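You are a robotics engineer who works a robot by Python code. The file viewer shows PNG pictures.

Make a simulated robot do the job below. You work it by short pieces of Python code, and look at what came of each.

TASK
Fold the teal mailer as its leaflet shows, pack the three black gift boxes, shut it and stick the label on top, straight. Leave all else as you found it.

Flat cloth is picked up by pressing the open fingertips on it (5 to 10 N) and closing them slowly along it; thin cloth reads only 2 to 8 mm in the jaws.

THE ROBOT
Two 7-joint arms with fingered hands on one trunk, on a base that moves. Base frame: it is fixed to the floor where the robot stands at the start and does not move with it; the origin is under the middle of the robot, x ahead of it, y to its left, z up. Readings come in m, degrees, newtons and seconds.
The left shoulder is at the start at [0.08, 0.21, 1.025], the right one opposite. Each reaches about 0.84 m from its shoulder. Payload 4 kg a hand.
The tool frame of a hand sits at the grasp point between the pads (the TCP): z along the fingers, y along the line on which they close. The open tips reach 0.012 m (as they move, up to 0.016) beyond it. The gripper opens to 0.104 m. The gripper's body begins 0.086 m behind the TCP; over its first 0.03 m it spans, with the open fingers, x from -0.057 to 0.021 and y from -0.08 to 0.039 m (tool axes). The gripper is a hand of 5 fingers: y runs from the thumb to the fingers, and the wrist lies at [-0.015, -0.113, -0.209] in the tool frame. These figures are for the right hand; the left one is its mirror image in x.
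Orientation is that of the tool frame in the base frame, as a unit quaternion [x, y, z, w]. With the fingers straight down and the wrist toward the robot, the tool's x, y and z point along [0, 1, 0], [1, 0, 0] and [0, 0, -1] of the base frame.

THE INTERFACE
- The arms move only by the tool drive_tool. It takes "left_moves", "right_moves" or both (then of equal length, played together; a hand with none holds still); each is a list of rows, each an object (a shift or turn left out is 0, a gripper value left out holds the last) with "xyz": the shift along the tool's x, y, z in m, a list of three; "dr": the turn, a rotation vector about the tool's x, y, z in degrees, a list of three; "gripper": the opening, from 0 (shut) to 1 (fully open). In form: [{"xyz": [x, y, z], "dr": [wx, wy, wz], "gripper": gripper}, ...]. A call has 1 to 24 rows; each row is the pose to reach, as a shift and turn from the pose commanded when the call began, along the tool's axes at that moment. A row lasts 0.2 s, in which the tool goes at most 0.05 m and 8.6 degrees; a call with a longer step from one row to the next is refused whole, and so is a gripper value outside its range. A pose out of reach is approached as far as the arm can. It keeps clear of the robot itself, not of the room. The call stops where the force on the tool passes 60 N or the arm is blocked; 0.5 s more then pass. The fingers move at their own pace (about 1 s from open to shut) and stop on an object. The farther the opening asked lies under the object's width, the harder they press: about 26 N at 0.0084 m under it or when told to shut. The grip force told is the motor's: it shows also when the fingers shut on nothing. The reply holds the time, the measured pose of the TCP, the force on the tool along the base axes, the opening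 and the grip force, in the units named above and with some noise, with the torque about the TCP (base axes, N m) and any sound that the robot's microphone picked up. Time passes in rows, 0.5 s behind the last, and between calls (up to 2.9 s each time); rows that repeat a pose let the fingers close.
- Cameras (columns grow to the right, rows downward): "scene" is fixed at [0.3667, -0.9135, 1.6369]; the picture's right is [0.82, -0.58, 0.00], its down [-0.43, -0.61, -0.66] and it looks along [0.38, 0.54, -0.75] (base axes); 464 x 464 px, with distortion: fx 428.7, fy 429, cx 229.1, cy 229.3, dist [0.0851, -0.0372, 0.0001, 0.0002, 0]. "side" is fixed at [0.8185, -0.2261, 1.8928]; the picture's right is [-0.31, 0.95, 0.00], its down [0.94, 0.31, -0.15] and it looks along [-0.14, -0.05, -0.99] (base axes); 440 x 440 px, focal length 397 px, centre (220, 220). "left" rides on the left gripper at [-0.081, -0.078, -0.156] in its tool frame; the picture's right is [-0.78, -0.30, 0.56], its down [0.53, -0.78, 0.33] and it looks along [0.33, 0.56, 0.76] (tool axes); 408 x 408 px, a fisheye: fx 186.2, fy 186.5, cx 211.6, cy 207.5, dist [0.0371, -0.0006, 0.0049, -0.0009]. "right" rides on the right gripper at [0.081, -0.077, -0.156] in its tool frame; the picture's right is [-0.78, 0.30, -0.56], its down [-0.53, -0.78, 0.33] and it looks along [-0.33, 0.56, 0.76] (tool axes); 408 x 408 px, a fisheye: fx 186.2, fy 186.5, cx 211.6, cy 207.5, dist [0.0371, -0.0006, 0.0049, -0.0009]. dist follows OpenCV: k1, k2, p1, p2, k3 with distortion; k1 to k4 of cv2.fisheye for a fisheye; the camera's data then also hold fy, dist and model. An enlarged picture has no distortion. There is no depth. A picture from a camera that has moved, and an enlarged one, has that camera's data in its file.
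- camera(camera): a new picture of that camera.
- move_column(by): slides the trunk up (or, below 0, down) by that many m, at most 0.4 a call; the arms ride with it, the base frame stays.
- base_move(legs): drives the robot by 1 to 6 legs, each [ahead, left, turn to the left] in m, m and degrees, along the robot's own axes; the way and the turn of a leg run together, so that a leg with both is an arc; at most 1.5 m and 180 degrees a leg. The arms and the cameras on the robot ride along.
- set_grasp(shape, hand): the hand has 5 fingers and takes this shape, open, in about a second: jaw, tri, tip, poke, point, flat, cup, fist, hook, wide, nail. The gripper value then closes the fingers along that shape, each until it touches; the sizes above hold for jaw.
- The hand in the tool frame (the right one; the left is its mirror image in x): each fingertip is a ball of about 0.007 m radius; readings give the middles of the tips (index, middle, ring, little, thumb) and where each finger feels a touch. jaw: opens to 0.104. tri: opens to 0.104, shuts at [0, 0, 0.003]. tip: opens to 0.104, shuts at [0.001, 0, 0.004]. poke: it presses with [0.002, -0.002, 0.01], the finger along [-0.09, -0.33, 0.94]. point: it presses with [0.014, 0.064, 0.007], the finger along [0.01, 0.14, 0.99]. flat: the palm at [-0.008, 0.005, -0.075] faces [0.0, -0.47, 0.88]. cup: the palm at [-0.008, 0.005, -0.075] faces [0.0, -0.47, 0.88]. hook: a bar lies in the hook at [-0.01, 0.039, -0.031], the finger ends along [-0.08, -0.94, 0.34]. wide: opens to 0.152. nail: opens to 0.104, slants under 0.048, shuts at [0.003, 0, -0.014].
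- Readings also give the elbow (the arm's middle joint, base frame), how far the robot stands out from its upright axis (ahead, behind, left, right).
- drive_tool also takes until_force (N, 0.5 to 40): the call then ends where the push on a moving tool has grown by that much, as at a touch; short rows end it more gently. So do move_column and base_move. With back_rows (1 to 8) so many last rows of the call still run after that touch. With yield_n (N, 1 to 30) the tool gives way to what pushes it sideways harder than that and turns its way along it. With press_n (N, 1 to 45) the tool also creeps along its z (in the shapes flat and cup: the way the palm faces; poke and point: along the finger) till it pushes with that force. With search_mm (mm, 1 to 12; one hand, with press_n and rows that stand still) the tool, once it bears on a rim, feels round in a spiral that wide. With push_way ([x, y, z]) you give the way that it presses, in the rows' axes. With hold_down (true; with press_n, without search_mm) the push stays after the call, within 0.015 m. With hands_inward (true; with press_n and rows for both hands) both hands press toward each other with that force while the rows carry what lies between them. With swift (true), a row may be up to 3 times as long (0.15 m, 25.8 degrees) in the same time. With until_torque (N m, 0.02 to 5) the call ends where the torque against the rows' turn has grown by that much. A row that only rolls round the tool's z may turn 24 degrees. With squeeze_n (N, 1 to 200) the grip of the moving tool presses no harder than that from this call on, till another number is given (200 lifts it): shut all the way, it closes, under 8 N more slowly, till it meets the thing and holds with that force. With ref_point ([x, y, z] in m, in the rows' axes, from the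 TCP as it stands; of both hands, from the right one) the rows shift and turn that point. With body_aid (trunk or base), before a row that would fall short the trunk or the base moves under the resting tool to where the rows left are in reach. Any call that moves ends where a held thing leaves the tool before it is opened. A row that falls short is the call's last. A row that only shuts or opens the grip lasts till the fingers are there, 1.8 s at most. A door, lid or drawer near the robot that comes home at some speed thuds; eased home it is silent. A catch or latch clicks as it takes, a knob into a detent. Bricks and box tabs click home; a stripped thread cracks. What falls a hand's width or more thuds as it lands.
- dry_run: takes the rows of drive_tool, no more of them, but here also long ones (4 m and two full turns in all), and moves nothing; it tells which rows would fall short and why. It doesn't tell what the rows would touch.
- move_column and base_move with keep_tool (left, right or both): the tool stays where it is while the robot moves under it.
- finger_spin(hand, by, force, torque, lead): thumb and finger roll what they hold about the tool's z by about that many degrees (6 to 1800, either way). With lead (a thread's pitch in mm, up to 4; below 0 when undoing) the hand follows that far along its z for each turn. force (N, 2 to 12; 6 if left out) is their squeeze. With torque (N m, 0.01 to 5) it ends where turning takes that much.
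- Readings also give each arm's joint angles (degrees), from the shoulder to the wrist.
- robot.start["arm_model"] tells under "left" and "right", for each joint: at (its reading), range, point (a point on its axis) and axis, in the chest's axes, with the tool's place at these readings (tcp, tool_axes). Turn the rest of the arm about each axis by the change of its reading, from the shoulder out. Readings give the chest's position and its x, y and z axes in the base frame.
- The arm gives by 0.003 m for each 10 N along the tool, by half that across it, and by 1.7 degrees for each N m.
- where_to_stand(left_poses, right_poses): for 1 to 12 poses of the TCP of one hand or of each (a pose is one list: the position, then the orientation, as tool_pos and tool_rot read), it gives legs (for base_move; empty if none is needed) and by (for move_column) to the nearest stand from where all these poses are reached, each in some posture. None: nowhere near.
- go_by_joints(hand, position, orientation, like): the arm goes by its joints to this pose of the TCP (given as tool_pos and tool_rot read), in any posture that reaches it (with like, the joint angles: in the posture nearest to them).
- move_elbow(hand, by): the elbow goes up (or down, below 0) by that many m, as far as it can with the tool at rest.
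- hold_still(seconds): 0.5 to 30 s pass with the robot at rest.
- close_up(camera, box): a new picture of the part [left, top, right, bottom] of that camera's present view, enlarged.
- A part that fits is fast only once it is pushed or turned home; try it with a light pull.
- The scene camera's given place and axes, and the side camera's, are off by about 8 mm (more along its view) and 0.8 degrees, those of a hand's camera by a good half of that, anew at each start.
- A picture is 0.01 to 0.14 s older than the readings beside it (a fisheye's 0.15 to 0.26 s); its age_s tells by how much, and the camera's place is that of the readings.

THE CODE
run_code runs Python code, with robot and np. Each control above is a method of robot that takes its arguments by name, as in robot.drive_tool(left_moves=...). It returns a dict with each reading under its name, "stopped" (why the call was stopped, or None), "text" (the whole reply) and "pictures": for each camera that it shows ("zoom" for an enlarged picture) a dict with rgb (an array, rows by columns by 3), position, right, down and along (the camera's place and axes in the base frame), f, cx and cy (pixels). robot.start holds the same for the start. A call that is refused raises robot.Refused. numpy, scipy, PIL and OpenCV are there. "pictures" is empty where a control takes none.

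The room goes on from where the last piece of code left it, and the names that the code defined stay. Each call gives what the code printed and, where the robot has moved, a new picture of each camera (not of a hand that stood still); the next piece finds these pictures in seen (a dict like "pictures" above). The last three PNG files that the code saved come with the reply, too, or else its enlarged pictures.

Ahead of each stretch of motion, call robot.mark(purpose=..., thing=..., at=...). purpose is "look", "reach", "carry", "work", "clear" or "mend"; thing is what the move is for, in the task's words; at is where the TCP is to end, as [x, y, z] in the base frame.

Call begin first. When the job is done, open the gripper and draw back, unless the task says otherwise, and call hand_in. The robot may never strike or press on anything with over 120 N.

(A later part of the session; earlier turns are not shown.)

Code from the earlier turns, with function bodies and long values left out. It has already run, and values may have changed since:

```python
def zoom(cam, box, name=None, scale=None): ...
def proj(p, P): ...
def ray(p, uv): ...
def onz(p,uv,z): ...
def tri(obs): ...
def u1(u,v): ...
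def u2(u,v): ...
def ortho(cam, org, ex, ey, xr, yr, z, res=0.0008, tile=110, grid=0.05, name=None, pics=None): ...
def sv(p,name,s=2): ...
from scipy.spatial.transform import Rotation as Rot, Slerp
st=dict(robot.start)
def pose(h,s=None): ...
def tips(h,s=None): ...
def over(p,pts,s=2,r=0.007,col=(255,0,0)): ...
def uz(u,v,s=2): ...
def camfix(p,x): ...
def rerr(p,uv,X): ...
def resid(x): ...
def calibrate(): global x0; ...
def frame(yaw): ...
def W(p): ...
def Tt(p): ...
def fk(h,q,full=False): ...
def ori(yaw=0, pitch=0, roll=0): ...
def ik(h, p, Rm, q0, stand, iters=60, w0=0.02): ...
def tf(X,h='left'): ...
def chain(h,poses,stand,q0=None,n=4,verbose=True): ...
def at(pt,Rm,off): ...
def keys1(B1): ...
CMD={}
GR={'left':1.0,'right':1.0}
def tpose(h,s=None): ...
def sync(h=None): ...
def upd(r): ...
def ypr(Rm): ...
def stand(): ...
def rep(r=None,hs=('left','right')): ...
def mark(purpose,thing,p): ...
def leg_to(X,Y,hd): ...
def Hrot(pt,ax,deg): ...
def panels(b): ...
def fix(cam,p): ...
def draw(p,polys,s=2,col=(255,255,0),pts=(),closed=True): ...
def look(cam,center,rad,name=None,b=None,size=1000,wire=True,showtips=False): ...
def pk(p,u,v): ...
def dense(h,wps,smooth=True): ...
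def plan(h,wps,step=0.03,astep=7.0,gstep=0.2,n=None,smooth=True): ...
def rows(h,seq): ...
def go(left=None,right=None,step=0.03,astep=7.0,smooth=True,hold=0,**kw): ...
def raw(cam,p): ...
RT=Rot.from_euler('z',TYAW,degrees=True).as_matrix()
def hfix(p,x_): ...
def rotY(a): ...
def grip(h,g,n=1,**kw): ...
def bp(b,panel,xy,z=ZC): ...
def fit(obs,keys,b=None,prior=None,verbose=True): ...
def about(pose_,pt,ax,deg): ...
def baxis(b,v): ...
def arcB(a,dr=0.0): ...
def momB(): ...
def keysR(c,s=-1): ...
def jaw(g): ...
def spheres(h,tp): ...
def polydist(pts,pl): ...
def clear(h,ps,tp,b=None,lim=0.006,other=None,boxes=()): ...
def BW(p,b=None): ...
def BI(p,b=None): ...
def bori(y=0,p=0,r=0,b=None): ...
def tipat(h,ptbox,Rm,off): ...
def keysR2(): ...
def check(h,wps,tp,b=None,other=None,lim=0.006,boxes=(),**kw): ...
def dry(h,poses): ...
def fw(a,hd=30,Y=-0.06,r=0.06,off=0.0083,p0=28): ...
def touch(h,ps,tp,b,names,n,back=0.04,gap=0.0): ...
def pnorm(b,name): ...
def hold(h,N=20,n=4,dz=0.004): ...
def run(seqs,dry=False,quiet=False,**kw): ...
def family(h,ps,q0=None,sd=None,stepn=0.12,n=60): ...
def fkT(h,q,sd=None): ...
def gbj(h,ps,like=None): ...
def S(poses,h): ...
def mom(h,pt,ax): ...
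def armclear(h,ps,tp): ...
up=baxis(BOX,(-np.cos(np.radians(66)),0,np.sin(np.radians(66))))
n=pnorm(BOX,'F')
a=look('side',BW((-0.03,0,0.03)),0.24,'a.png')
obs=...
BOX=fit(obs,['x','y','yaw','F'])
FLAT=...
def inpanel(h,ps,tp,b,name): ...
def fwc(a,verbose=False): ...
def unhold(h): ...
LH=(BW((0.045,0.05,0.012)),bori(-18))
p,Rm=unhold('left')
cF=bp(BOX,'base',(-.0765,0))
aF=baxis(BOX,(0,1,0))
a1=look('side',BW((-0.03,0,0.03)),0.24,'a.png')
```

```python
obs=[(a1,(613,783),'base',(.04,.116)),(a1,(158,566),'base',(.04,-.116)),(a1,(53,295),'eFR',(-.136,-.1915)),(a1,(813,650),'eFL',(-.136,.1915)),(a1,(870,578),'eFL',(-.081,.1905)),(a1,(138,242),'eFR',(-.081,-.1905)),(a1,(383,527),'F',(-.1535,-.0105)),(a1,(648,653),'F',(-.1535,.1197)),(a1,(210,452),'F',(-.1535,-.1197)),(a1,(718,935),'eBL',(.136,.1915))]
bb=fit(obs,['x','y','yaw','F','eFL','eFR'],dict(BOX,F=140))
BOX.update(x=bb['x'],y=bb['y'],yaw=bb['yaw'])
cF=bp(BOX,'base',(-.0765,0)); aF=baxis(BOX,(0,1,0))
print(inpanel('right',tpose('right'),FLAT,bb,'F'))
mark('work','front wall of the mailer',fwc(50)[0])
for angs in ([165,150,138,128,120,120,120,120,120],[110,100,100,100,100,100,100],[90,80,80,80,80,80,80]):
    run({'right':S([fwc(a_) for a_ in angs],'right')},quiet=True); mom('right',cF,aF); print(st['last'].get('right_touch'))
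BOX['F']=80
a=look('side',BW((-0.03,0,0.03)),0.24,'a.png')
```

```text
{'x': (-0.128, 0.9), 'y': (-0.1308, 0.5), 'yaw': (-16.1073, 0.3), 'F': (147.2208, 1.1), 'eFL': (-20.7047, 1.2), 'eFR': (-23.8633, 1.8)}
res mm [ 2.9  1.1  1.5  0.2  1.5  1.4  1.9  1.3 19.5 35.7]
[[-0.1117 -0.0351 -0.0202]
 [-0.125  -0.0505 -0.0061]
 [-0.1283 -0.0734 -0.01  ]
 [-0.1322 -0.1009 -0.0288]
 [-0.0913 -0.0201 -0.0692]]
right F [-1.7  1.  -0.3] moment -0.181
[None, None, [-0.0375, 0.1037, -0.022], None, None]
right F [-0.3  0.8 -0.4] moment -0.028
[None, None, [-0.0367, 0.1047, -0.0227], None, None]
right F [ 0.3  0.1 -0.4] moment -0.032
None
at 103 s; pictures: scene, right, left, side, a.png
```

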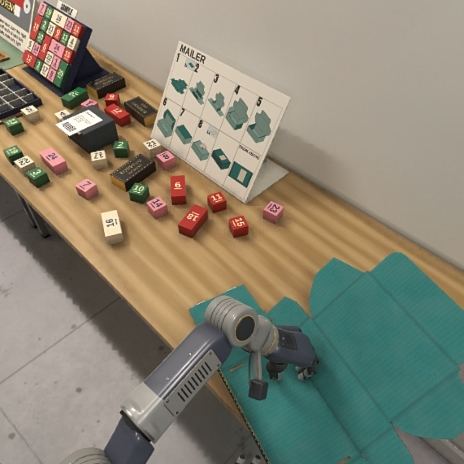

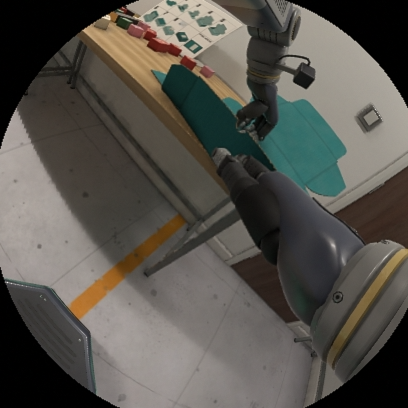

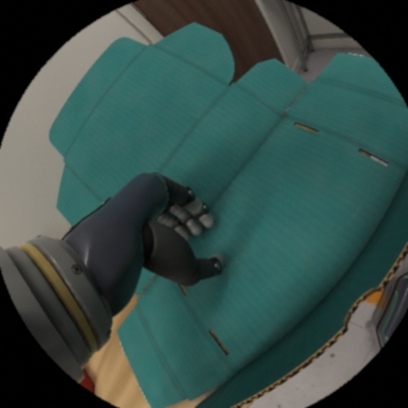

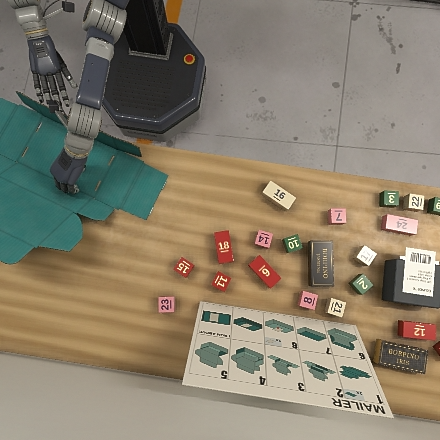

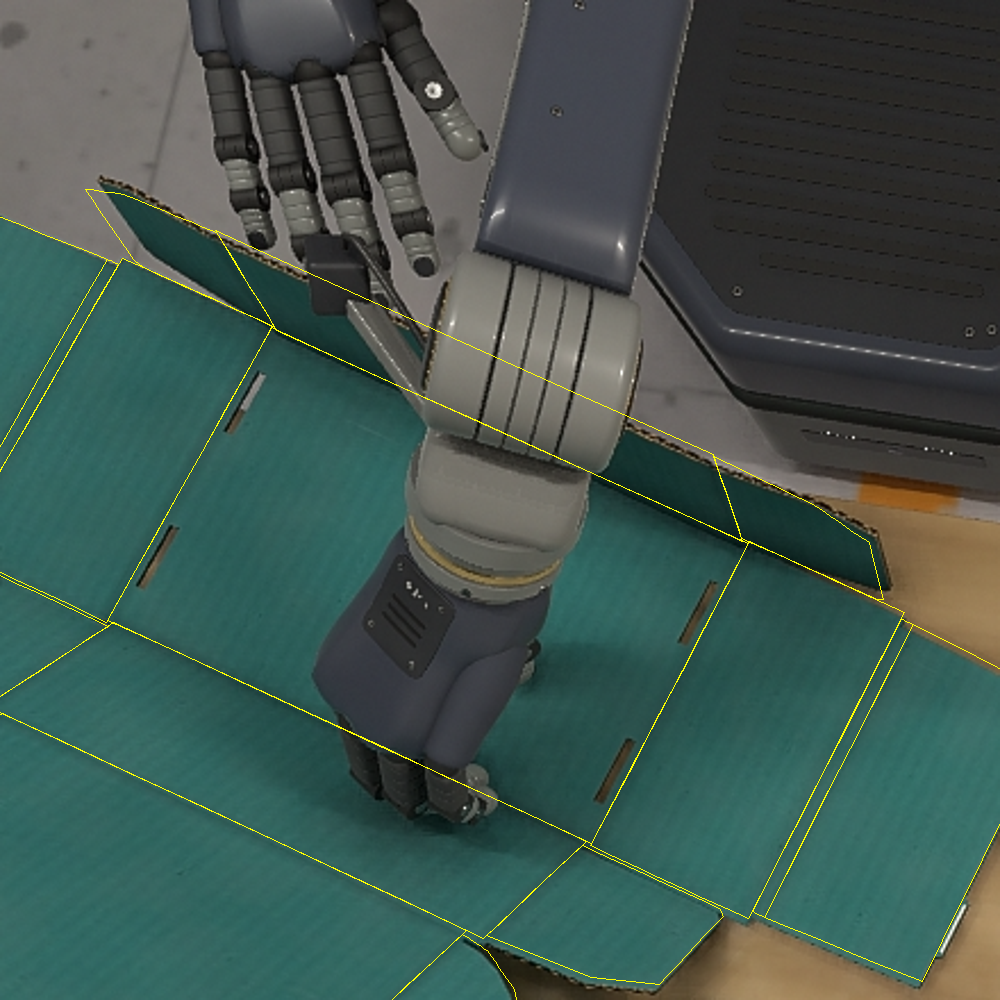

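```python
obs=[(a,(697,613),'base',(-.04,.116)),(a,(615,770),'base',(.04,.116)),(a,(245,402),'base',(-.04,-.116)),(a,(158,556),'base',(.04,-.116)),(a,(101,178),'eFR',(-.136,-.1915)),(a,(872,531),'eFL',(-.136,.1915)),(a,(890,588),'eFL',(-.081,.1905)),(a,(146,248),'eFR',(-.081,-.1905)),(a,(919,989),'iL',(.0705,.283)),(a,(655,993),'eBL',(.136,.1915))]
BOX=fit(obs,['x','y','yaw','F','eFL','eFR','B'])
print(inpanel('right',tpose('right'),FLAT,BOX,'F'))
c_=look('left',BW((-0.07,-0.05,0.04)),0.16,'a.png'); d_=look('right',BW((-0.05,0.0,0.04)),0.16,'b.png')
```

```text
{'x': (-0.1267, 0.5), 'y': (-0.1313, 0.4), 'yaw': (-16.476, 0.2), 'F': (81.2313, 1.1), 'eFL': (-7.7353, 0.9), 'eFR': (-7.2637, 1.0), 'B': (39.2984, 1.6)}
res mm [0.1 0.5 0.8 0.3 1.3 1.7 0.5 1.7 0.9 0.3]
[[-0.1316 -0.0467 -0.0358]
 [-0.1277 -0.0572 -0.0137]
 [-0.1277 -0.0802 -0.0091]
 [-0.1374 -0.112  -0.0129]
 [-0.1544 -0.0473 -0.086 ]]
at 103 s; pictures: a.png, b.png
```

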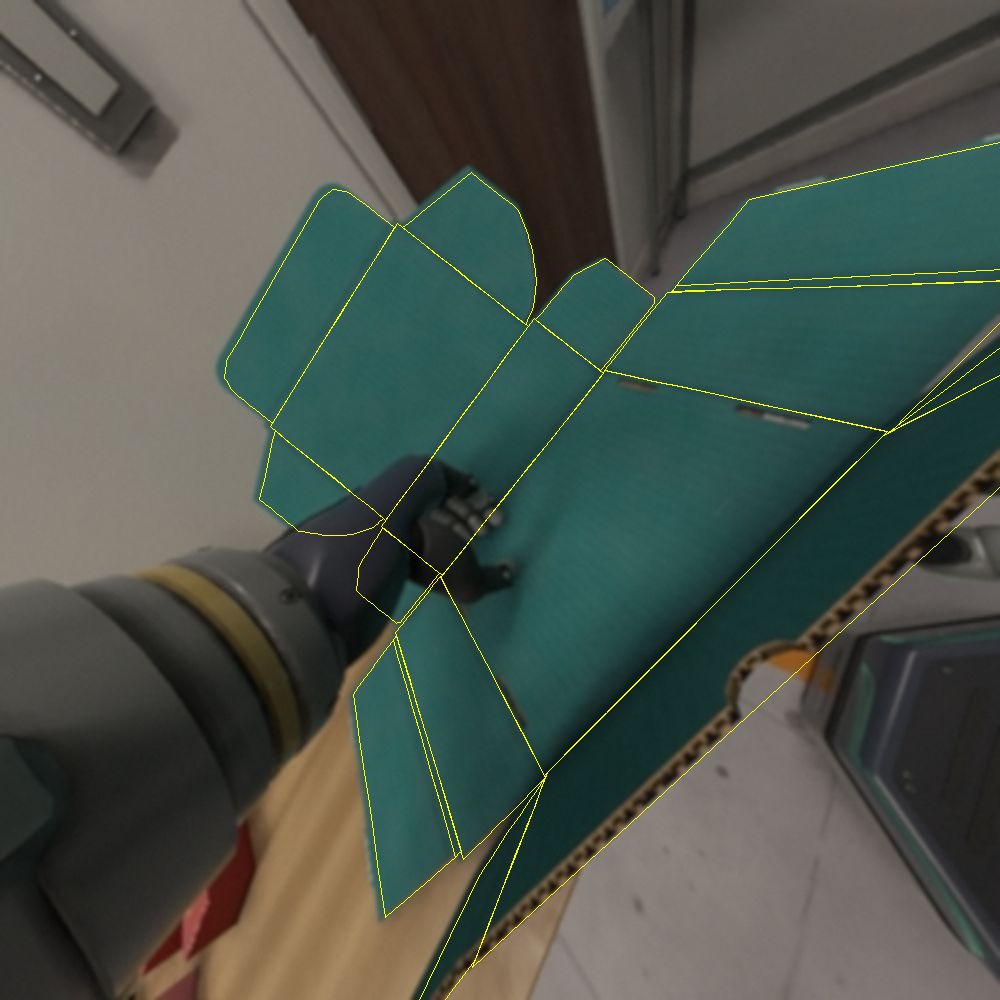

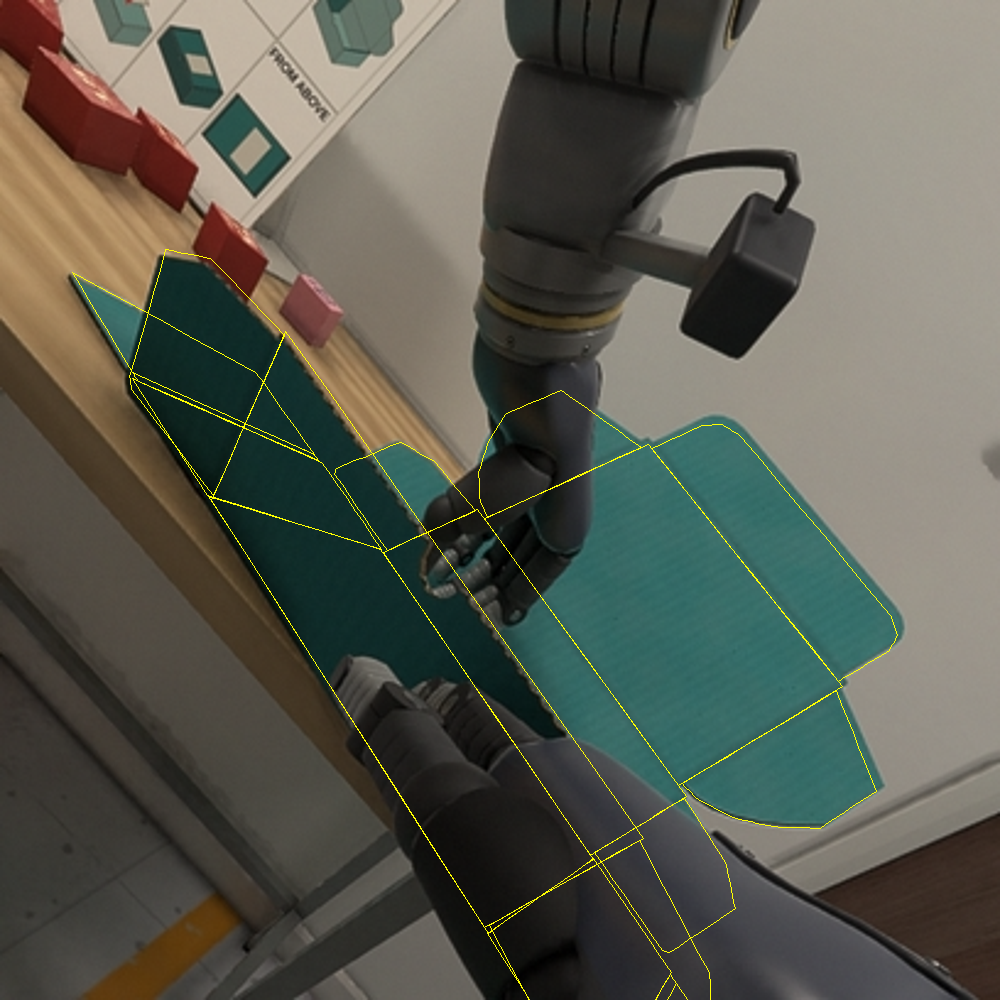

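```python
BOX.update(F=83.5,B=41)
mark('reach','right front ear of the mailer',BW((-0.16,-0.18,0.03)))
rep(upd(robot.set_grasp(shape='jaw',hand='right')),hs=['right']); GR['right']=1.0; sync('right')
print(st['right_fingertips'])
def earF(h,e,g,hd,pt,z=0.036,r=0.052,F=85,verbose=False):
    s=1 if h=='left' else -1; nm='eF'+('L' if s>0 else 'R'); b=dict(BOX,F=F); b[nm]=e
    M=panels(b)[nm][0]; n=M[:3,2]; P_=bp(b,nm,(-0.0765-z,s*(0.1197+r)))-n*0.0085
    Rm=bori(-s*hd,pt); tp=jaw(g); ps=(P_-Rm@(tp[0]*[-s,1,1]),Rm)
    ps,info=touch(h,ps,tp,b,[nm],n,back=0.02,gap=0.0005)
    if verbose: print(e,info,clear(h,ps,tp,b,other=('right' if s>0 else 'left',tpose('right' if s>0 else 'left'),jaw(0.3))),armclear(h,ps,tp),np.round(BI(ps[0]+Rm@tp[4]),3))
    return (ps[0],ps[1],g)
ES=[-8,5,20,35,50,65,80,95,110,122,134,145,154,161]
def earFk(h,e,verbose=False,**kw): return earF(h,e,float(np.interp(e,[0,85,160],[0.75,0.7,0.22])),np.interp(e,[0,90,160],[15,20,20]),np.interp(e,[0,40,100],[22,18,0]),verbose=verbose,**kw)
seqE=[earFk('right',e,True) for e in ES]
n0=pnorm(BOX,'eFR')
pre=[(seqE[0][0]-n0*0.02,seqE[0][1],0.75)]
check('right',pre,None)
seq=plan('right',pre,step=0.025)+seqE
run({'right':seq},dry=True)
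```

```text
t 104.2 stopped: None ['left_touch: [[-0.01, 0.0237, 0.0121], -, -, -, [-0.0044, -0.0257, 0.0126]]']
   right [-0.3337 -0.1836  0.0068] [21.1 13.  -0.1] F [-0.1 -0.3 -1. ] open 0.0986 ff 0.0 q [1, -17, -20, 124, -2, -58, -5]
[[0.0074, 0.0593, 0.0022], [-0.0105, 0.0625, 0.0042], [-0.0278, 0.0632, -0.0012], [-0.0448, 0.0616, -0.0215], [0.0103, -0.0536, 0.0035]]
-8 ('mid2', 'eFR', -12) {'mid2:eFR': 0, 'midT:eFR': 5, 'rng2:eFR': 4, 'rngT:eFR': 5} ('cam', np.float64(0.085)) [-0.189 -0.197  0.   ]
5 ('mid2', 'eFR', -9) {'mid2:eFR': 1, 'midT:eFR': 6} ('cam', np.float64(0.094)) [-0.174 -0.202  0.002]
20 ('mid2', 'eFR', -5) {'idx2:eFR': 4, 'idxT:eFR': 6, 'mid2:eFR': 0} ('cam', np.float64(0.103)) [-0.156 -0.203  0.007]
35 ('idx2', 'eFR', -3) {'idx1:eFR': 6, 'idx2:eFR': 0, 'idxT:eFR': 3, 'mid2:eFR': 1} ('cam', np.float64(0.107)) [-0.14  -0.2    0.011]
50 ('idx2', 'eFR', -4) {'idx1:eFR': 4, 'idx2:eFR': 0, 'idxT:eFR': 4, 'mid2:eFR': 5} ('cam', np.float64(0.108)) [-0.129 -0.195  0.017]
65 ('idx2', 'eFR', -5) {'idx1:eFR': 3, 'idx2:eFR': 0, 'idxT:eFR': 5} ('cam', np.float64(0.107)) [-0.12  -0.188  0.025]
80 ('idx2', 'eFR', -6) {'idx1:eFR': 4, 'idx2:eFR': 1} ('cam', np.float64(0.103)) [-0.112 -0.178  0.033]
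95 ('idx2', 'eFR', -6) {'idx1:eFR': 4, 'idx2:eFR': 1, 'idxT:eFR': 6} ('cam', np.float64(0.094)) [-0.101 -0.163  0.04 ]
110 ('idx2', 'eFR', -3) {'idx1:eFR': 5, 'idx2:eFR': 1, 'idxT:eFR': 3} ('cam', np.float64(0.079)) [-0.092 -0.142  0.042]
122 ('idx2', 'eFR', -1) {'thb2:F': 3, 'thbT:F': 3, 'idx2:eFR': 1, 'idxT:eFR': 1, 'thb2:eFR': 3, 'thbT:eFR': 3} ('cam', np.float64(0.066)) [-0.088 -0.127  0.042]
134 ('thb2', 'eFR', -20) {'thb1:F': 6, 'thb2:F': -3, 'thbT:F': 3, 'thb2:eFR': -3, 'thbT:eFR': 3} ('cam', np.float64(0.073)) [-0.072 -0.129  0.043]
145 ('thb2', 'eFR', -20) {'thb1:F': 5, 'thb2:F': -7, 'thbT:F': 2, 'thb2:eFR': -8, 'thbT:eFR': -2} ('cam', np.float64(0.062)) [-0.07  -0.115  0.042]
154 ('thb2', 'eFR', -20) {'thb1:F': 4, 'thb2:F': -8, 'thbT:F': 3, 'thb2:eFR': -8, 'thbT:eFR': -4} ('cam', np.float64(0.053)) [-0.069 -0.105  0.042]
161 ('thb2', 'eFR', -20) {'thb1:F': 3, 'thb2:F': -9, 'thbT:F': 2, 'thb2:eFR': -9, 'thbT:eFR': -5} ('cam', np.float64(0.046)) [-0.069 -0.098  0.041]
18 rows; dry: ['every row is in reach']
at 104 s; pictures: scene, right, side
```

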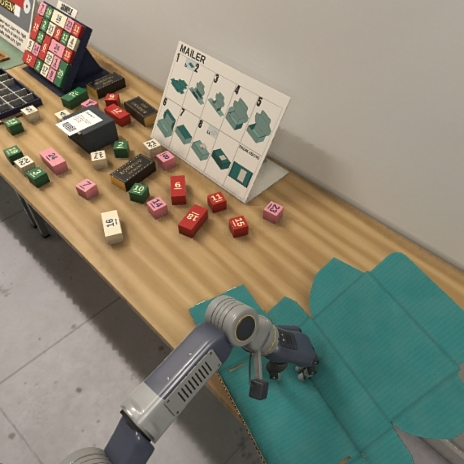

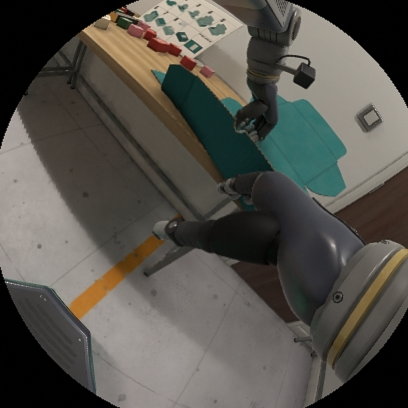

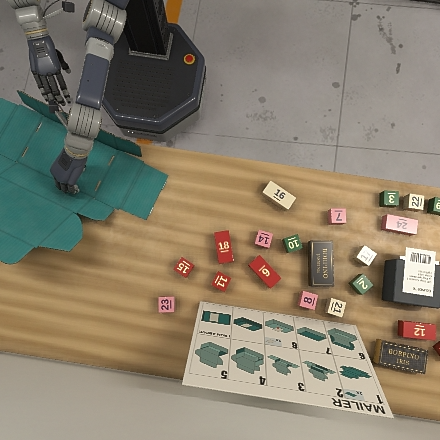

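```python
def touch(h,ps,tp,b,names,n,back=0.04,gap=0.0,parts=None):
    nm,c,r=spheres(h,tp)
    if parts is not None:
        k_=[i for i,x_ in enumerate(nm) if x_[:3] in parts]; nm=[nm[i] for i in k_]; c=c[k_]; r=r[k_]
    c0=ps[0]+c@ps[1].T; Pn=panels(b); n=np.array(n)/np.linalg.norm(n); t=-back
    for _ in range(60):
        ds=[polydist(c0+n*t,Pn[k_][1])-r-0.00075-gap for k_ in names]; d=min(x_.min() for x_ in ds)
        if d<1e-4 or t>back: break
        t+=d
    j=int(np.argmin([x_.min() for x_ in ds])); i=ds[j].argmin()
    return (ps[0]+n*t,ps[1]),(nm[i],names[j],round(t*1000))
FING=('idx','mid','rng','lit')
def earF(h,e,g,hd,pt,z=0.036,r=0.052,F=85,verbose=False):
    s=1 if h=='left' else -1; nm='eF'+('L' if s>0 else 'R'); b=dict(BOX,F=F); b[nm]=e
    M=panels(b)[nm][0]; n=M[:3,2]; P_=bp(b,nm,(-0.0765-z,s*(0.1197+r)))-n*0.0085
    Rm=bori(-s*hd,pt); tp=jaw(g); ps=(P_-Rm@(tp[0]*[-s,1,1]),Rm)
    ps,info=touch(h,ps,tp,b,[nm],n,back=0.025,gap=0.0005,parts=FING)
    if verbose: print(e,info,clear(h,ps,tp,b,other=('right' if s>0 else 'left',tpose('right' if s>0 else 'left'),jaw(0.3))),armclear(h,ps,tp),np.round(BI(ps[0]+Rm@(tp[4]*[-s,1,1])),3))
    return (ps[0],ps[1],g)
def earFk(h,e,verbose=False,**kw): return earF(h,e,float(np.interp(e,[0,115,134,162],[0.72,0.72,0.52,0.22])),np.interp(e,[0,90,160],[15,15,10]),np.interp(e,[0,40,100],[22,18,0]),verbose=verbose,**kw)
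seqE=[earFk('right',e,e>100) for e in ES]
pre=[(seqE[0][0]-n0*0.02,seqE[0][1],0.72)]
seq=plan('right',pre,step=0.025)+seqE+[seqE[-1]]*3
if run({'right':seq},dry=True):
    mark('work','right front ear of the mailer',seqE[-1][0])
    run({'right':seq},squeeze_n=200)
BOX.update(eFR=158,F=85)
a=look('side',BW((-0.03,-0.03,0.03)),0.22,'a.png'); c_=look('left',BW((-0.05,-0.09,0.04)),0.10,'b.png',showtips=True)
```

```text
110 ('idx2', 'eFR', -2) {'idx1:eFR': 5, 'idx2:eFR': 1, 'idxT:eFR': 2} ('cam', np.float64(0.064)) [-0.113 -0.139  0.042]
122 ('idx2', 'eFR', -1) {'idx1:eFR': 6, 'idx2:eFR': 0, 'idxT:eFR': 1} ('cam', np.float64(0.051)) [-0.11  -0.124  0.042]
134 ('idxT', 'eFR', 0) {'idx2:eFR': 1, 'idxT:eFR': 0} ('cam', np.float64(0.039)) [-0.103 -0.11   0.041]
145 ('idxT', 'eFR', 0) {'idx2:eFR': 2, 'idxT:eFR': 1} ('cam', np.float64(0.029)) [-0.097 -0.099  0.041]
154 ('idxT', 'eFR', 0) {'thbT:F': 6, 'idx2:eFR': 3, 'idxT:eFR': 1} ('cam', np.float64(0.022)) [-0.094 -0.091  0.04 ]
161 ('idxT', 'eFR', 0) {'thb2:F': 6, 'thbT:F': 4, 'idx2:eFR': 3, 'idxT:eFR': 0} ('cam', np.float64(0.017)) [-0.092 -0.086  0.04 ]
21 rows; dry: ['every row is in reach']
t 108.9 stopped: None ['left_touch: [[-0.0096, 0.023, 0.0124], -, -, -, [-0.003, -0.0274, 0.0121]]', 'right_touch: [[0.0085, 0.0071, 0.0039], -, -, -, [-0.0011, -0.0083, 0.002]]', "right joints allow a turn about the tool's z of: [80.0, -220.0]"]
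   right [-0.2191 -0.1877  0.0431] [-6.3 -0.4 -0.1] F [ 0.3 -0.2  0.4] open 0.0165 ff 1.1 q [-2, 24, -27, 101, -10, -92, 33]
at 109 s; pictures: scene, right, side, a.png, b.png
```

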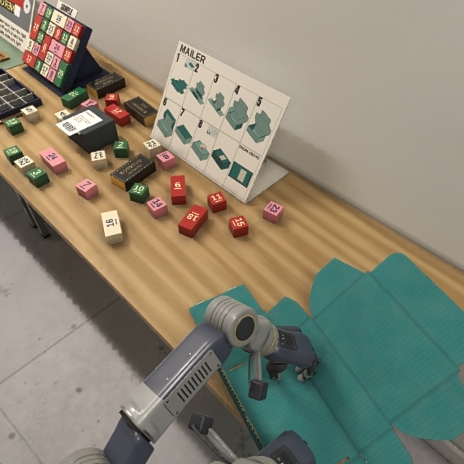

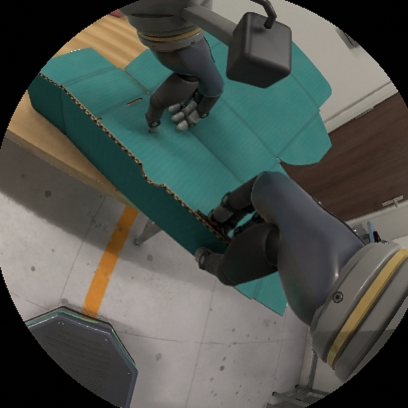

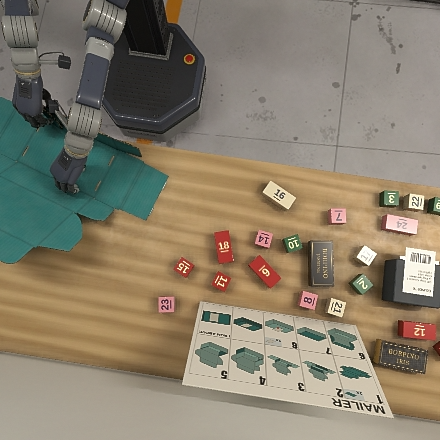

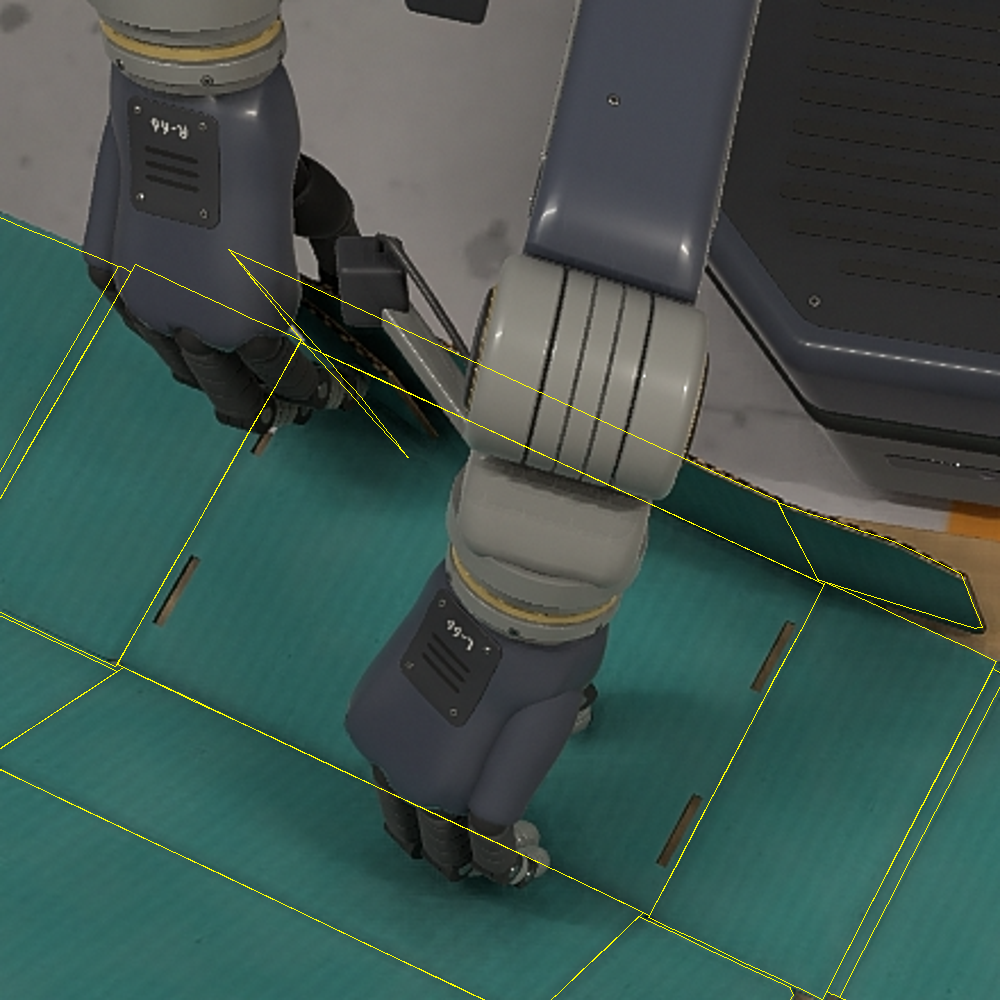

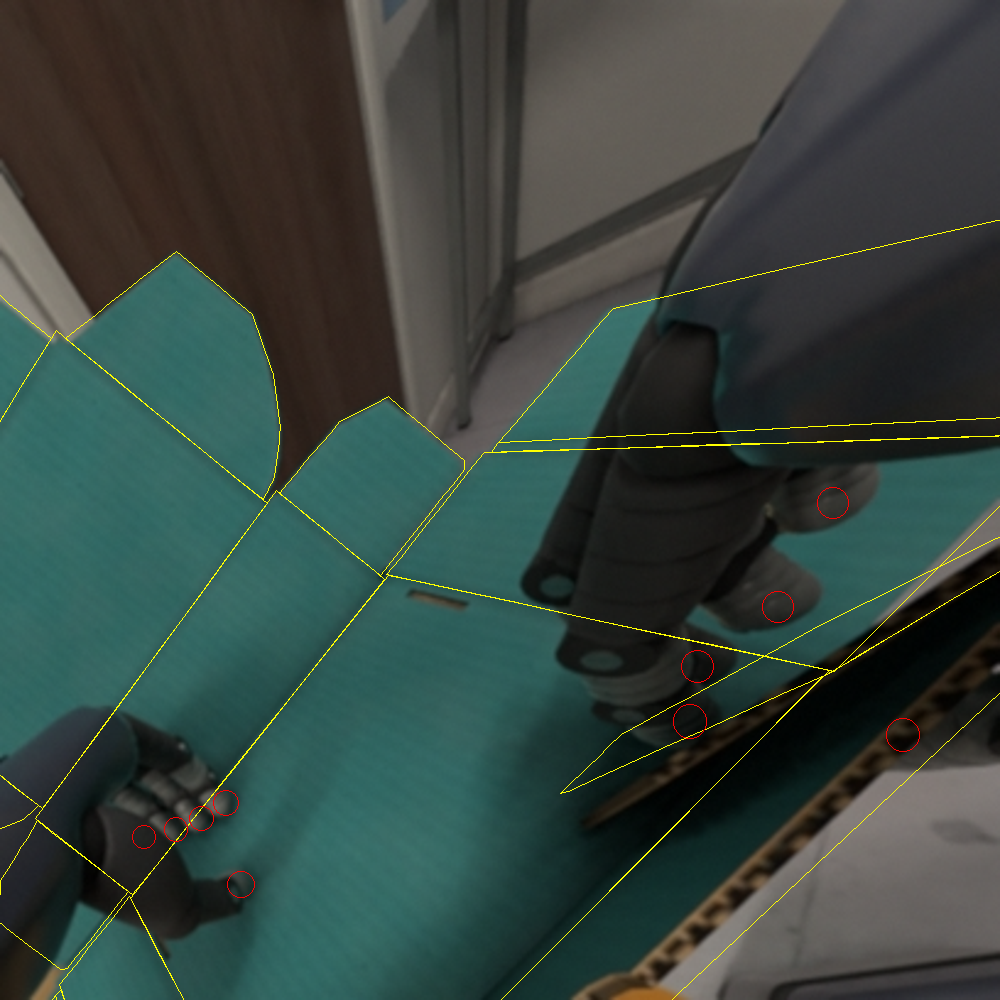

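```python
back=[earFk('right',e) for e in (152,140,126,110,94,78,62)]
back.append((back[-1][0]+baxis(BOX,(0,-0.015,0.02)),back[-1][1],0.72))
mark('clear','right front ear of the mailer',back[-1][0])
run({'right':back})
BOX.update(eFR=92)
a=look('side',BW((-0.03,-0.03,0.03)),0.22,'a.png'); c_=look('left',BW((-0.04,-0.10,0.04)),0.10,'b.png',showtips=True)
```

```text
t 111.2 stopped: None ['left_touch: [[-0.0102, 0.0241, 0.0116], -, -, -, [-0.0044, -0.0261, 0.0116]]', "right joints allow a turn about the tool's z of: [70.0, -240.0]"]
   right [-0.2582 -0.292   0.0547] [-1.2 11.6  0.1] F [ 0.1 -0.1 -0.3] open 0.0717 ff 0.1 q [14, 1, -20, 122, -6, -74, 6]
at 111 s; pictures: scene, right, side, a.png, b.png
```

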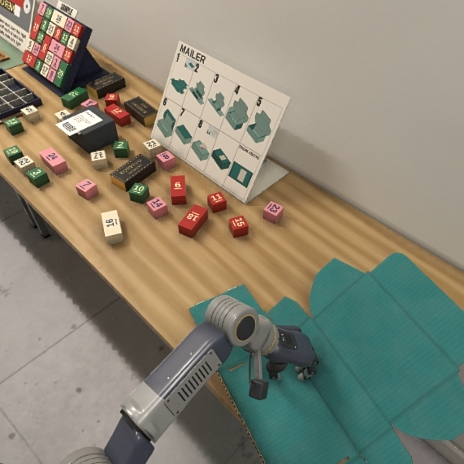

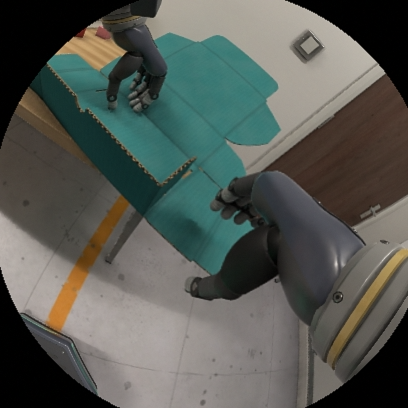

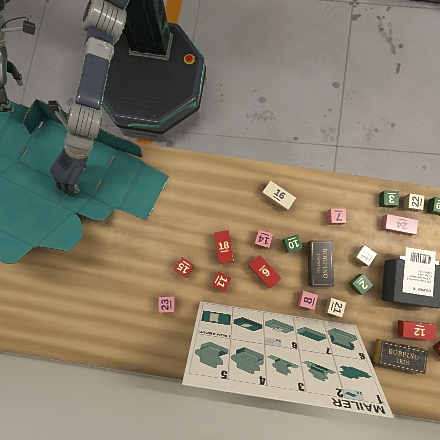

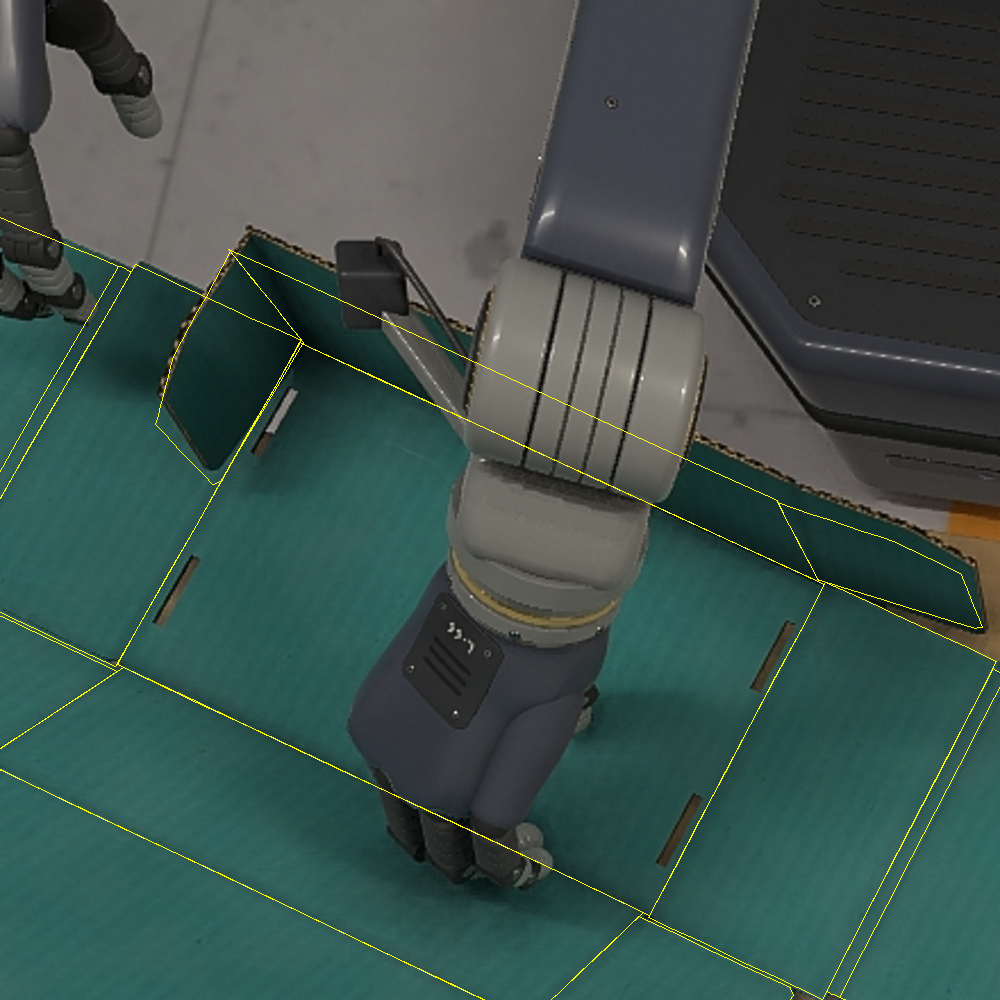

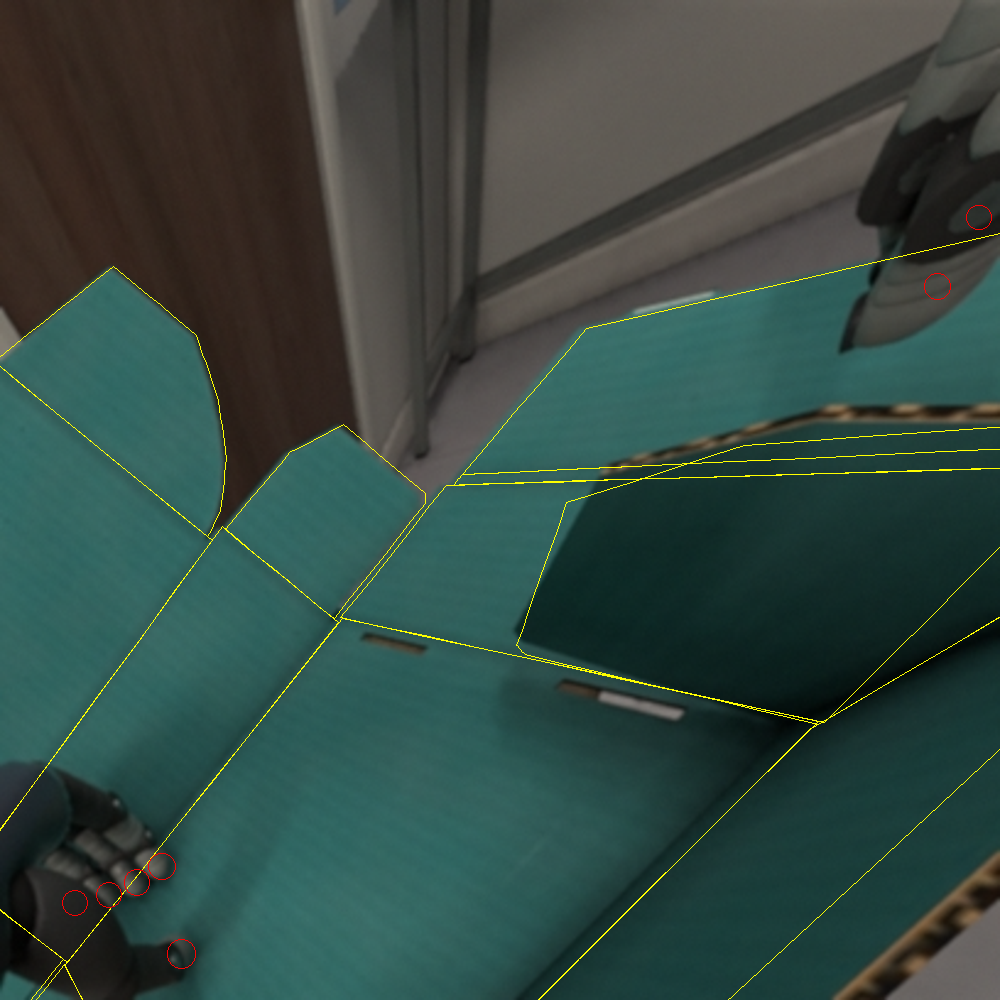

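```python
obs=[(a,(773,656),'base',(-.04,.116)),(a,(678,830),'base',(.04,.116)),(a,(275,421),'base',(-.04,-.116)),(a,(176,591),'base',(.04,-.116)),(a,(250,229),'F',(-.1535,-.1197)),(a,(160,398),'eFR',(-.136,-.1915)),(a,(975,560),'eFL',(-.136,.1915)),(a,(212,468),'eFR',(-.081,-.1905)),(a,(985,630),'eFL',(-.081,.1905)),(c_,(602,473),'eFR',(-.136,-.1915)),(c_,(516,634),'eFR',(-.081,-.1905)),(c_,(113,267),'dR',(.272,-.18))]
BOX=fit(obs,['x','y','yaw','F','eFL','eFR','B'])
def lidpose(B,hd=70,r=0.165,Y=-0.152,b=None):
    # pinch on right dust flap; hd = heading of fingers relative to box X when the lid is flat
    b=dict(b or BOX,B=B,lid=0,dR=0); M=panels(b)['lid'][0]
    return bp(b,'lid',(0.0765+r,Y)), M[:3,:3]@ori(-180+hd,-90)
LH2=(BW((0.0,0.245,0.012)),bori(-25))
for B_ in (41,90,125,148): print(B_,clear('right',lidpose(B_),jaw(0),dict(BOX,B=B_),other=('left',LH2,jaw(1))),clear('left',LH2,jaw(1),dict(BOX,B=B_),lim=0.02))
for sd in [stand(),(-0.64,-0.14,0,1.16),(-0.62,-0.16,0,1.2),(-0.60,-0.14,-3,1.2)]:
    print(np.round(sd,2))
    o=chain('right',[tpose('right')]+[lidpose(B_) for B_ in (41,70,100,125,148)],sd,verbose=False,n=6); print(' R',[(float(round(e,3)),int(m),np.round(q).astype(int).tolist()) for q,e,el,m in o])
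    o=chain('left',[LH2],sd,verbose=False); print(' L',[(float(round(e,3)),int(m),int(q[3])) for q,e,el,m in o])
```

```text
{'x': (-0.1265, 0.5), 'y': (-0.1303, 0.4), 'yaw': (-16.6325, 0.2), 'F': (77.5825, 0.6), 'eFL': (-8.2556, 1.0), 'eFR': (92.1, 0.8), 'B': (40.9734, 0.4)}
res mm [0.7 0.7 1.8 1.1 1.3 0.4 0.3 1.8 0.3 3.5 3.5 0.4]
41 {'idx2:dR': 2, 'idxT:dR': -1, 'mid2:dR': 4, 'midT:dR': -1, 'rng2:dR': 4, 'rngT:dR': 0, 'lit2:dR': 3, 'litT:dR': 2, 'thb2:dR': 3, 'thbT:dR': 0} {'idx2:oL': 9, 'idxT:oL': 8, 'idx2:sL': 7, 'idxT:sL': 3, 'mid2:sL': 9, 'midT:sL': 9, 'idx2:iL': 5, 'idxT:iL': 0, 'mid2:iL': 5, 'midT:iL': -1, 'rng2:iL': 9, 'rngT:iL': 3, 'thb2:iL': 8, 'thbT:iL': 1, 'idx2:table': 7, 'idxT:table': 2, 'mid2:table': 7, 'midT:table': 1, 'rng2:table': 9, 'rngT:table': 5, 'thb2:table': 9, 'thbT:table': 3}
90 {'idx2:dR': 2, 'idxT:dR': -1, 'mid2:dR': 4, 'midT:dR': -1, 'rng2:dR': 4, 'rngT:dR': 0, 'lit2:dR': 3, 'litT:dR': 2, 'thb2:dR': 3, 'thbT:dR': 0} {'idx2:oL': 9, 'idxT:oL': 8, 'idx2:sL': 7, 'idxT:sL': 3, 'mid2:sL': 9, 'midT:sL': 9, 'idx2:iL': 5, 'idxT:iL': 0, 'mid2:iL': 5, 'midT:iL': -1, 'rng2:iL': 9, 'rngT:iL': 3, 'thb2:iL': 8, 'thbT:iL': 1, 'idx2:table': 7, 'idxT:table': 2, 'mid2:table': 7, 'midT:table': 1, 'rng2:table': 9, 'rngT:table': 5, 'thb2:table': 9, 'thbT:table': 3}
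125 {'idx2:dR': 2, 'idxT:dR': -1, 'mid2:dR': 4, 'midT:dR': -1, 'rng2:dR': 4, 'rngT:dR': 0, 'lit2:dR': 3, 'litT:dR': 2, 'thb2:dR': 3, 'thbT:dR': 0, 'wrist:iR': -2} {'idx1:eBL': 9, 'idx2:eBL': 9, 'idxT:eBL': 9, 'idx2:oL': 9, 'idxT:oL': 8, 'idx2:sL': 7, 'idxT:sL': 3, 'mid2:sL': 9, 'midT:sL': 9, 'idx2:iL': 5, 'idxT:iL': 0, 'mid2:iL': 5, 'midT:iL': -1, 'rng2:iL': 9, 'rngT:iL': 3, 'thb2:iL': 8, 'thbT:iL': 1, 'idx2:table': 7, 'idxT:table': 2, 'mid2:table': 7, 'midT:table': 1, 'rng2:table': 9, 'rngT:table': 5, 'thb2:table': 9, 'thbT:table': 3}
148 {'idx2:dR': 2, 'idxT:dR': -1, 'mid2:dR': 4, 'midT:dR': -1, 'rng2:dR': 4, 'rngT:dR': 0, 'lit2:dR': 3, 'litT:dR': 2, 'thb2:dR': 3, 'thbT:dR': 0, 'palm:iR': -11, 'wrist:iR': -37} {'idx2:eBL': 9, 'idxT:eBL': 9, 'idx2:oL': 9, 'idxT:oL': 8, 'idx2:sL': 7, 'idxT:sL': 3, 'mid2:sL': 9, 'midT:sL': 9, 'idx2:iL': 5, 'idxT:iL': 0, 'mid2:iL': 5, 'midT:iL': -1, 'rng2:iL': 9, 'rngT:iL': 3, 'thb2:iL': 8, 'thbT:iL': 1, 'idx2:table': 7, 'idxT:table': 2, 'mid2:table': 7, 'midT:table': 1, 'rng2:table': 9, 'rngT:table': 5, 'thb2:table': 9, 'thbT:table': 3}
[-0.72 -0.11 -0.2   1.16]
 R [(0.0, 25, [15, 1, -19, 121, -4, -74, 5]), (0.0, 39, [14, 45, 11, 42, 65, -57, 57]), (0.0, 58, [8, 31, 19, 60, 84, -56, 26]), (0.0, 46, [0, 23, 29, 63, 106, -68, -13]), (0.0, 25, [-3, 22, 36, 53, 114, -89, -43]), (0.0, 4, [8, 28, 27, 32, 112, -111, -73])]
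 L [(0.0, 35, 47)]
[-0.64 -0.14  0.    1.16]
 R [(0.0, 13, [11, -16, -23, 134, -14, -71, 8]), (0.0, 58, [19, 28, -1, 69, 66, -57, 70]), (0.0, 64, [16, 14, 3, 82, 88, -51, 33]), (0.0, 46, [11, 5, 8, 82, 117, -61, -14]), (0.0, 33, [9, 3, 10, 72, 129, -81, -45]), (0.0, 10, [9, 9, 12, 56, 127, -104, -71])]
 L [(0.0, 22, 70)]
[-0.62 -0.16  0.    1.2 ]
 R [(0.0, 16, [9, -26, -25, 130, -22, -58, 14]), (0.0, 63, [20, 22, -6, 70, 71, -52, 65]), (0.0, 66, [18, 9, -2, 80, 95, -48, 24]), (0.0, 41, [15, 0, 1, 78, 123, -62, -23]), (0.0, 30, [15, 1, 1, 67, 132, -84, -53]), (0.0, 8, [14, 7, 2, 48, 128, -107, -80])]
 L [(0.0, 25, 70)]
[-0.6  -0.14 -3.    1.2 ]
 R [(0.0, 14, [9, -30, -22, 132, -17, -55, 7]), (0.0, 60, [20, 21, -6, 70, 71, -54, 64]), (0.0, 63, [18, 8, -2, 81, 95, -51, 24]), (0.0, 43, [16, 0, 0, 79, 121, -65, -21]), (0.0, 27, [17, 0, 0, 67, 130, -87, -51]), (0.0, 5, [17, 7, 0, 49, 127, -109, -78])]
 L [(0.0, 22, 79)]
at 111 s; pictures: none, as the robot has not moved
```

```python
def lidpush(B,verbose=False,r=0.168,Y=-0.15,g=1.0,dR=3):
    b=dict(BOX,B=B,lid=0,dR=dR); n=pnorm(b,'dR'); gam=np.interp(B,[40,90,150],[-35,-3,22]); rl=np.interp(B,[40,150],[72,55])
    Rm=Rot.from_euler('z',BOX['yaw']-np.interp(B,[40,100],[8,0]),degrees=True).as_matrix()@rotY(gam)@ori(0,0,rl); tp=jaw(g)
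    P_=bp(b,'dR',(0.0765+r,Y))-n*0.0085
    ps,info=touch('right',(P_-Rm@tp[1],Rm),tp,b,['dR','lid'],n,back=0.04,parts=FING)
    if verbose: print(B,info,clear('right',ps,tp,b,other=('left',LH2,jaw(1))),np.round(inpanel('right',ps,tp,b,'dR')[:4,:2],3).tolist())
    return (ps[0],ps[1],g)
LH2=(BW((0.0,0.25,0.012)),bori(-18))
for B_ in (41,60,90,120,135,146): lidpush(B_,True); print('     L',{k_:v for k_,v in clear('left',LH2,jaw(1),dict(BOX,B=B_),lim=0.02).items() if k_[-2:] in('dL','BL') or 'lid' in k_})
p41=lidpush(41); n41=pnorm(BOX,'dR'); out=baxis(BOX,(0,-1,0))
wr=[(BW((-0.02,-0.27,0.12)),bori(0,0,35),1.0),(p41[0]-n41*0.012+out*0.06,p41[1],1.0),(p41[0]-n41*0.012,p41[1],1.0)]
check('right',wr,None)
pl,Rl=tpose('left')
wl=[(pl+[0,0,0.025],Rl),(BW((0.02,0.15,0.045)),bori(-18),0.7),(LH2[0]+[0,0,0.02],LH2[1],1.0),(LH2[0]+[0,0,0.005],LH2[1],1.0)]
unhold('left'); check('left',wl,None,lim=0.003)
go(left=wl,right=wr[:2],dry=True)
print(dry('right',wr+[lidpush(B_) for B_ in range(50,150,8)]))
```

```text
41 ('idx1', 'dR', -14) {'idx1:dR': 0, 'idx2:dR': 0} [[0.261, -0.147], [0.244, -0.15], [0.229, -0.158], [0.218, -0.179]]
     L {}
60 ('idx1', 'dR', -11) {'idx1:dR': 0, 'idx2:dR': 1} [[0.261, -0.146], [0.244, -0.15], [0.23, -0.159], [0.221, -0.182]]
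     L {}
90 ('idx2', 'dR', -1) {'idx1:dR': 2, 'idx2:dR': 0, 'idxT:dR': 2, 'mid2:dR': 3, 'midT:dR': 2, 'rng2:dR': 2, 'rngT:dR': 2, 'lit2:dR': 1, 'litT:dR': 1} [[0.26, -0.144], [0.244, -0.15], [0.231, -0.161], [0.226, -0.185]]
     L {}
120 ('rngT', 'dR', -3) {'mid2:dR': 6, 'midT:dR': 3, 'rng2:dR': 1, 'rngT:dR': 0, 'lit2:dR': 2, 'litT:dR': 0} [[0.259, -0.142], [0.245, -0.15], [0.232, -0.162], [0.23, -0.186]]
     L {}
135 ('rngT', 'dR', -4) {'midT:dR': 4, 'rng2:dR': 1, 'rngT:dR': 0, 'lit2:dR': 3, 'litT:dR': 1} [[0.257, -0.141], [0.244, -0.15], [0.233, -0.163], [0.233, -0.187]]
     L {}
146 ('rngT', 'dR', -5) {'midT:dR': 5, 'rng2:dR': 2, 'rngT:dR': 0, 'lit2:dR': 4, 'litT:dR': 1} [[0.256, -0.141], [0.244, -0.15], [0.234, -0.163], [0.235, -0.187]]
     L {}
13 rows; dry: ['every row is in reach']
every row is in reach
at 111 s; pictures: scene, side
```

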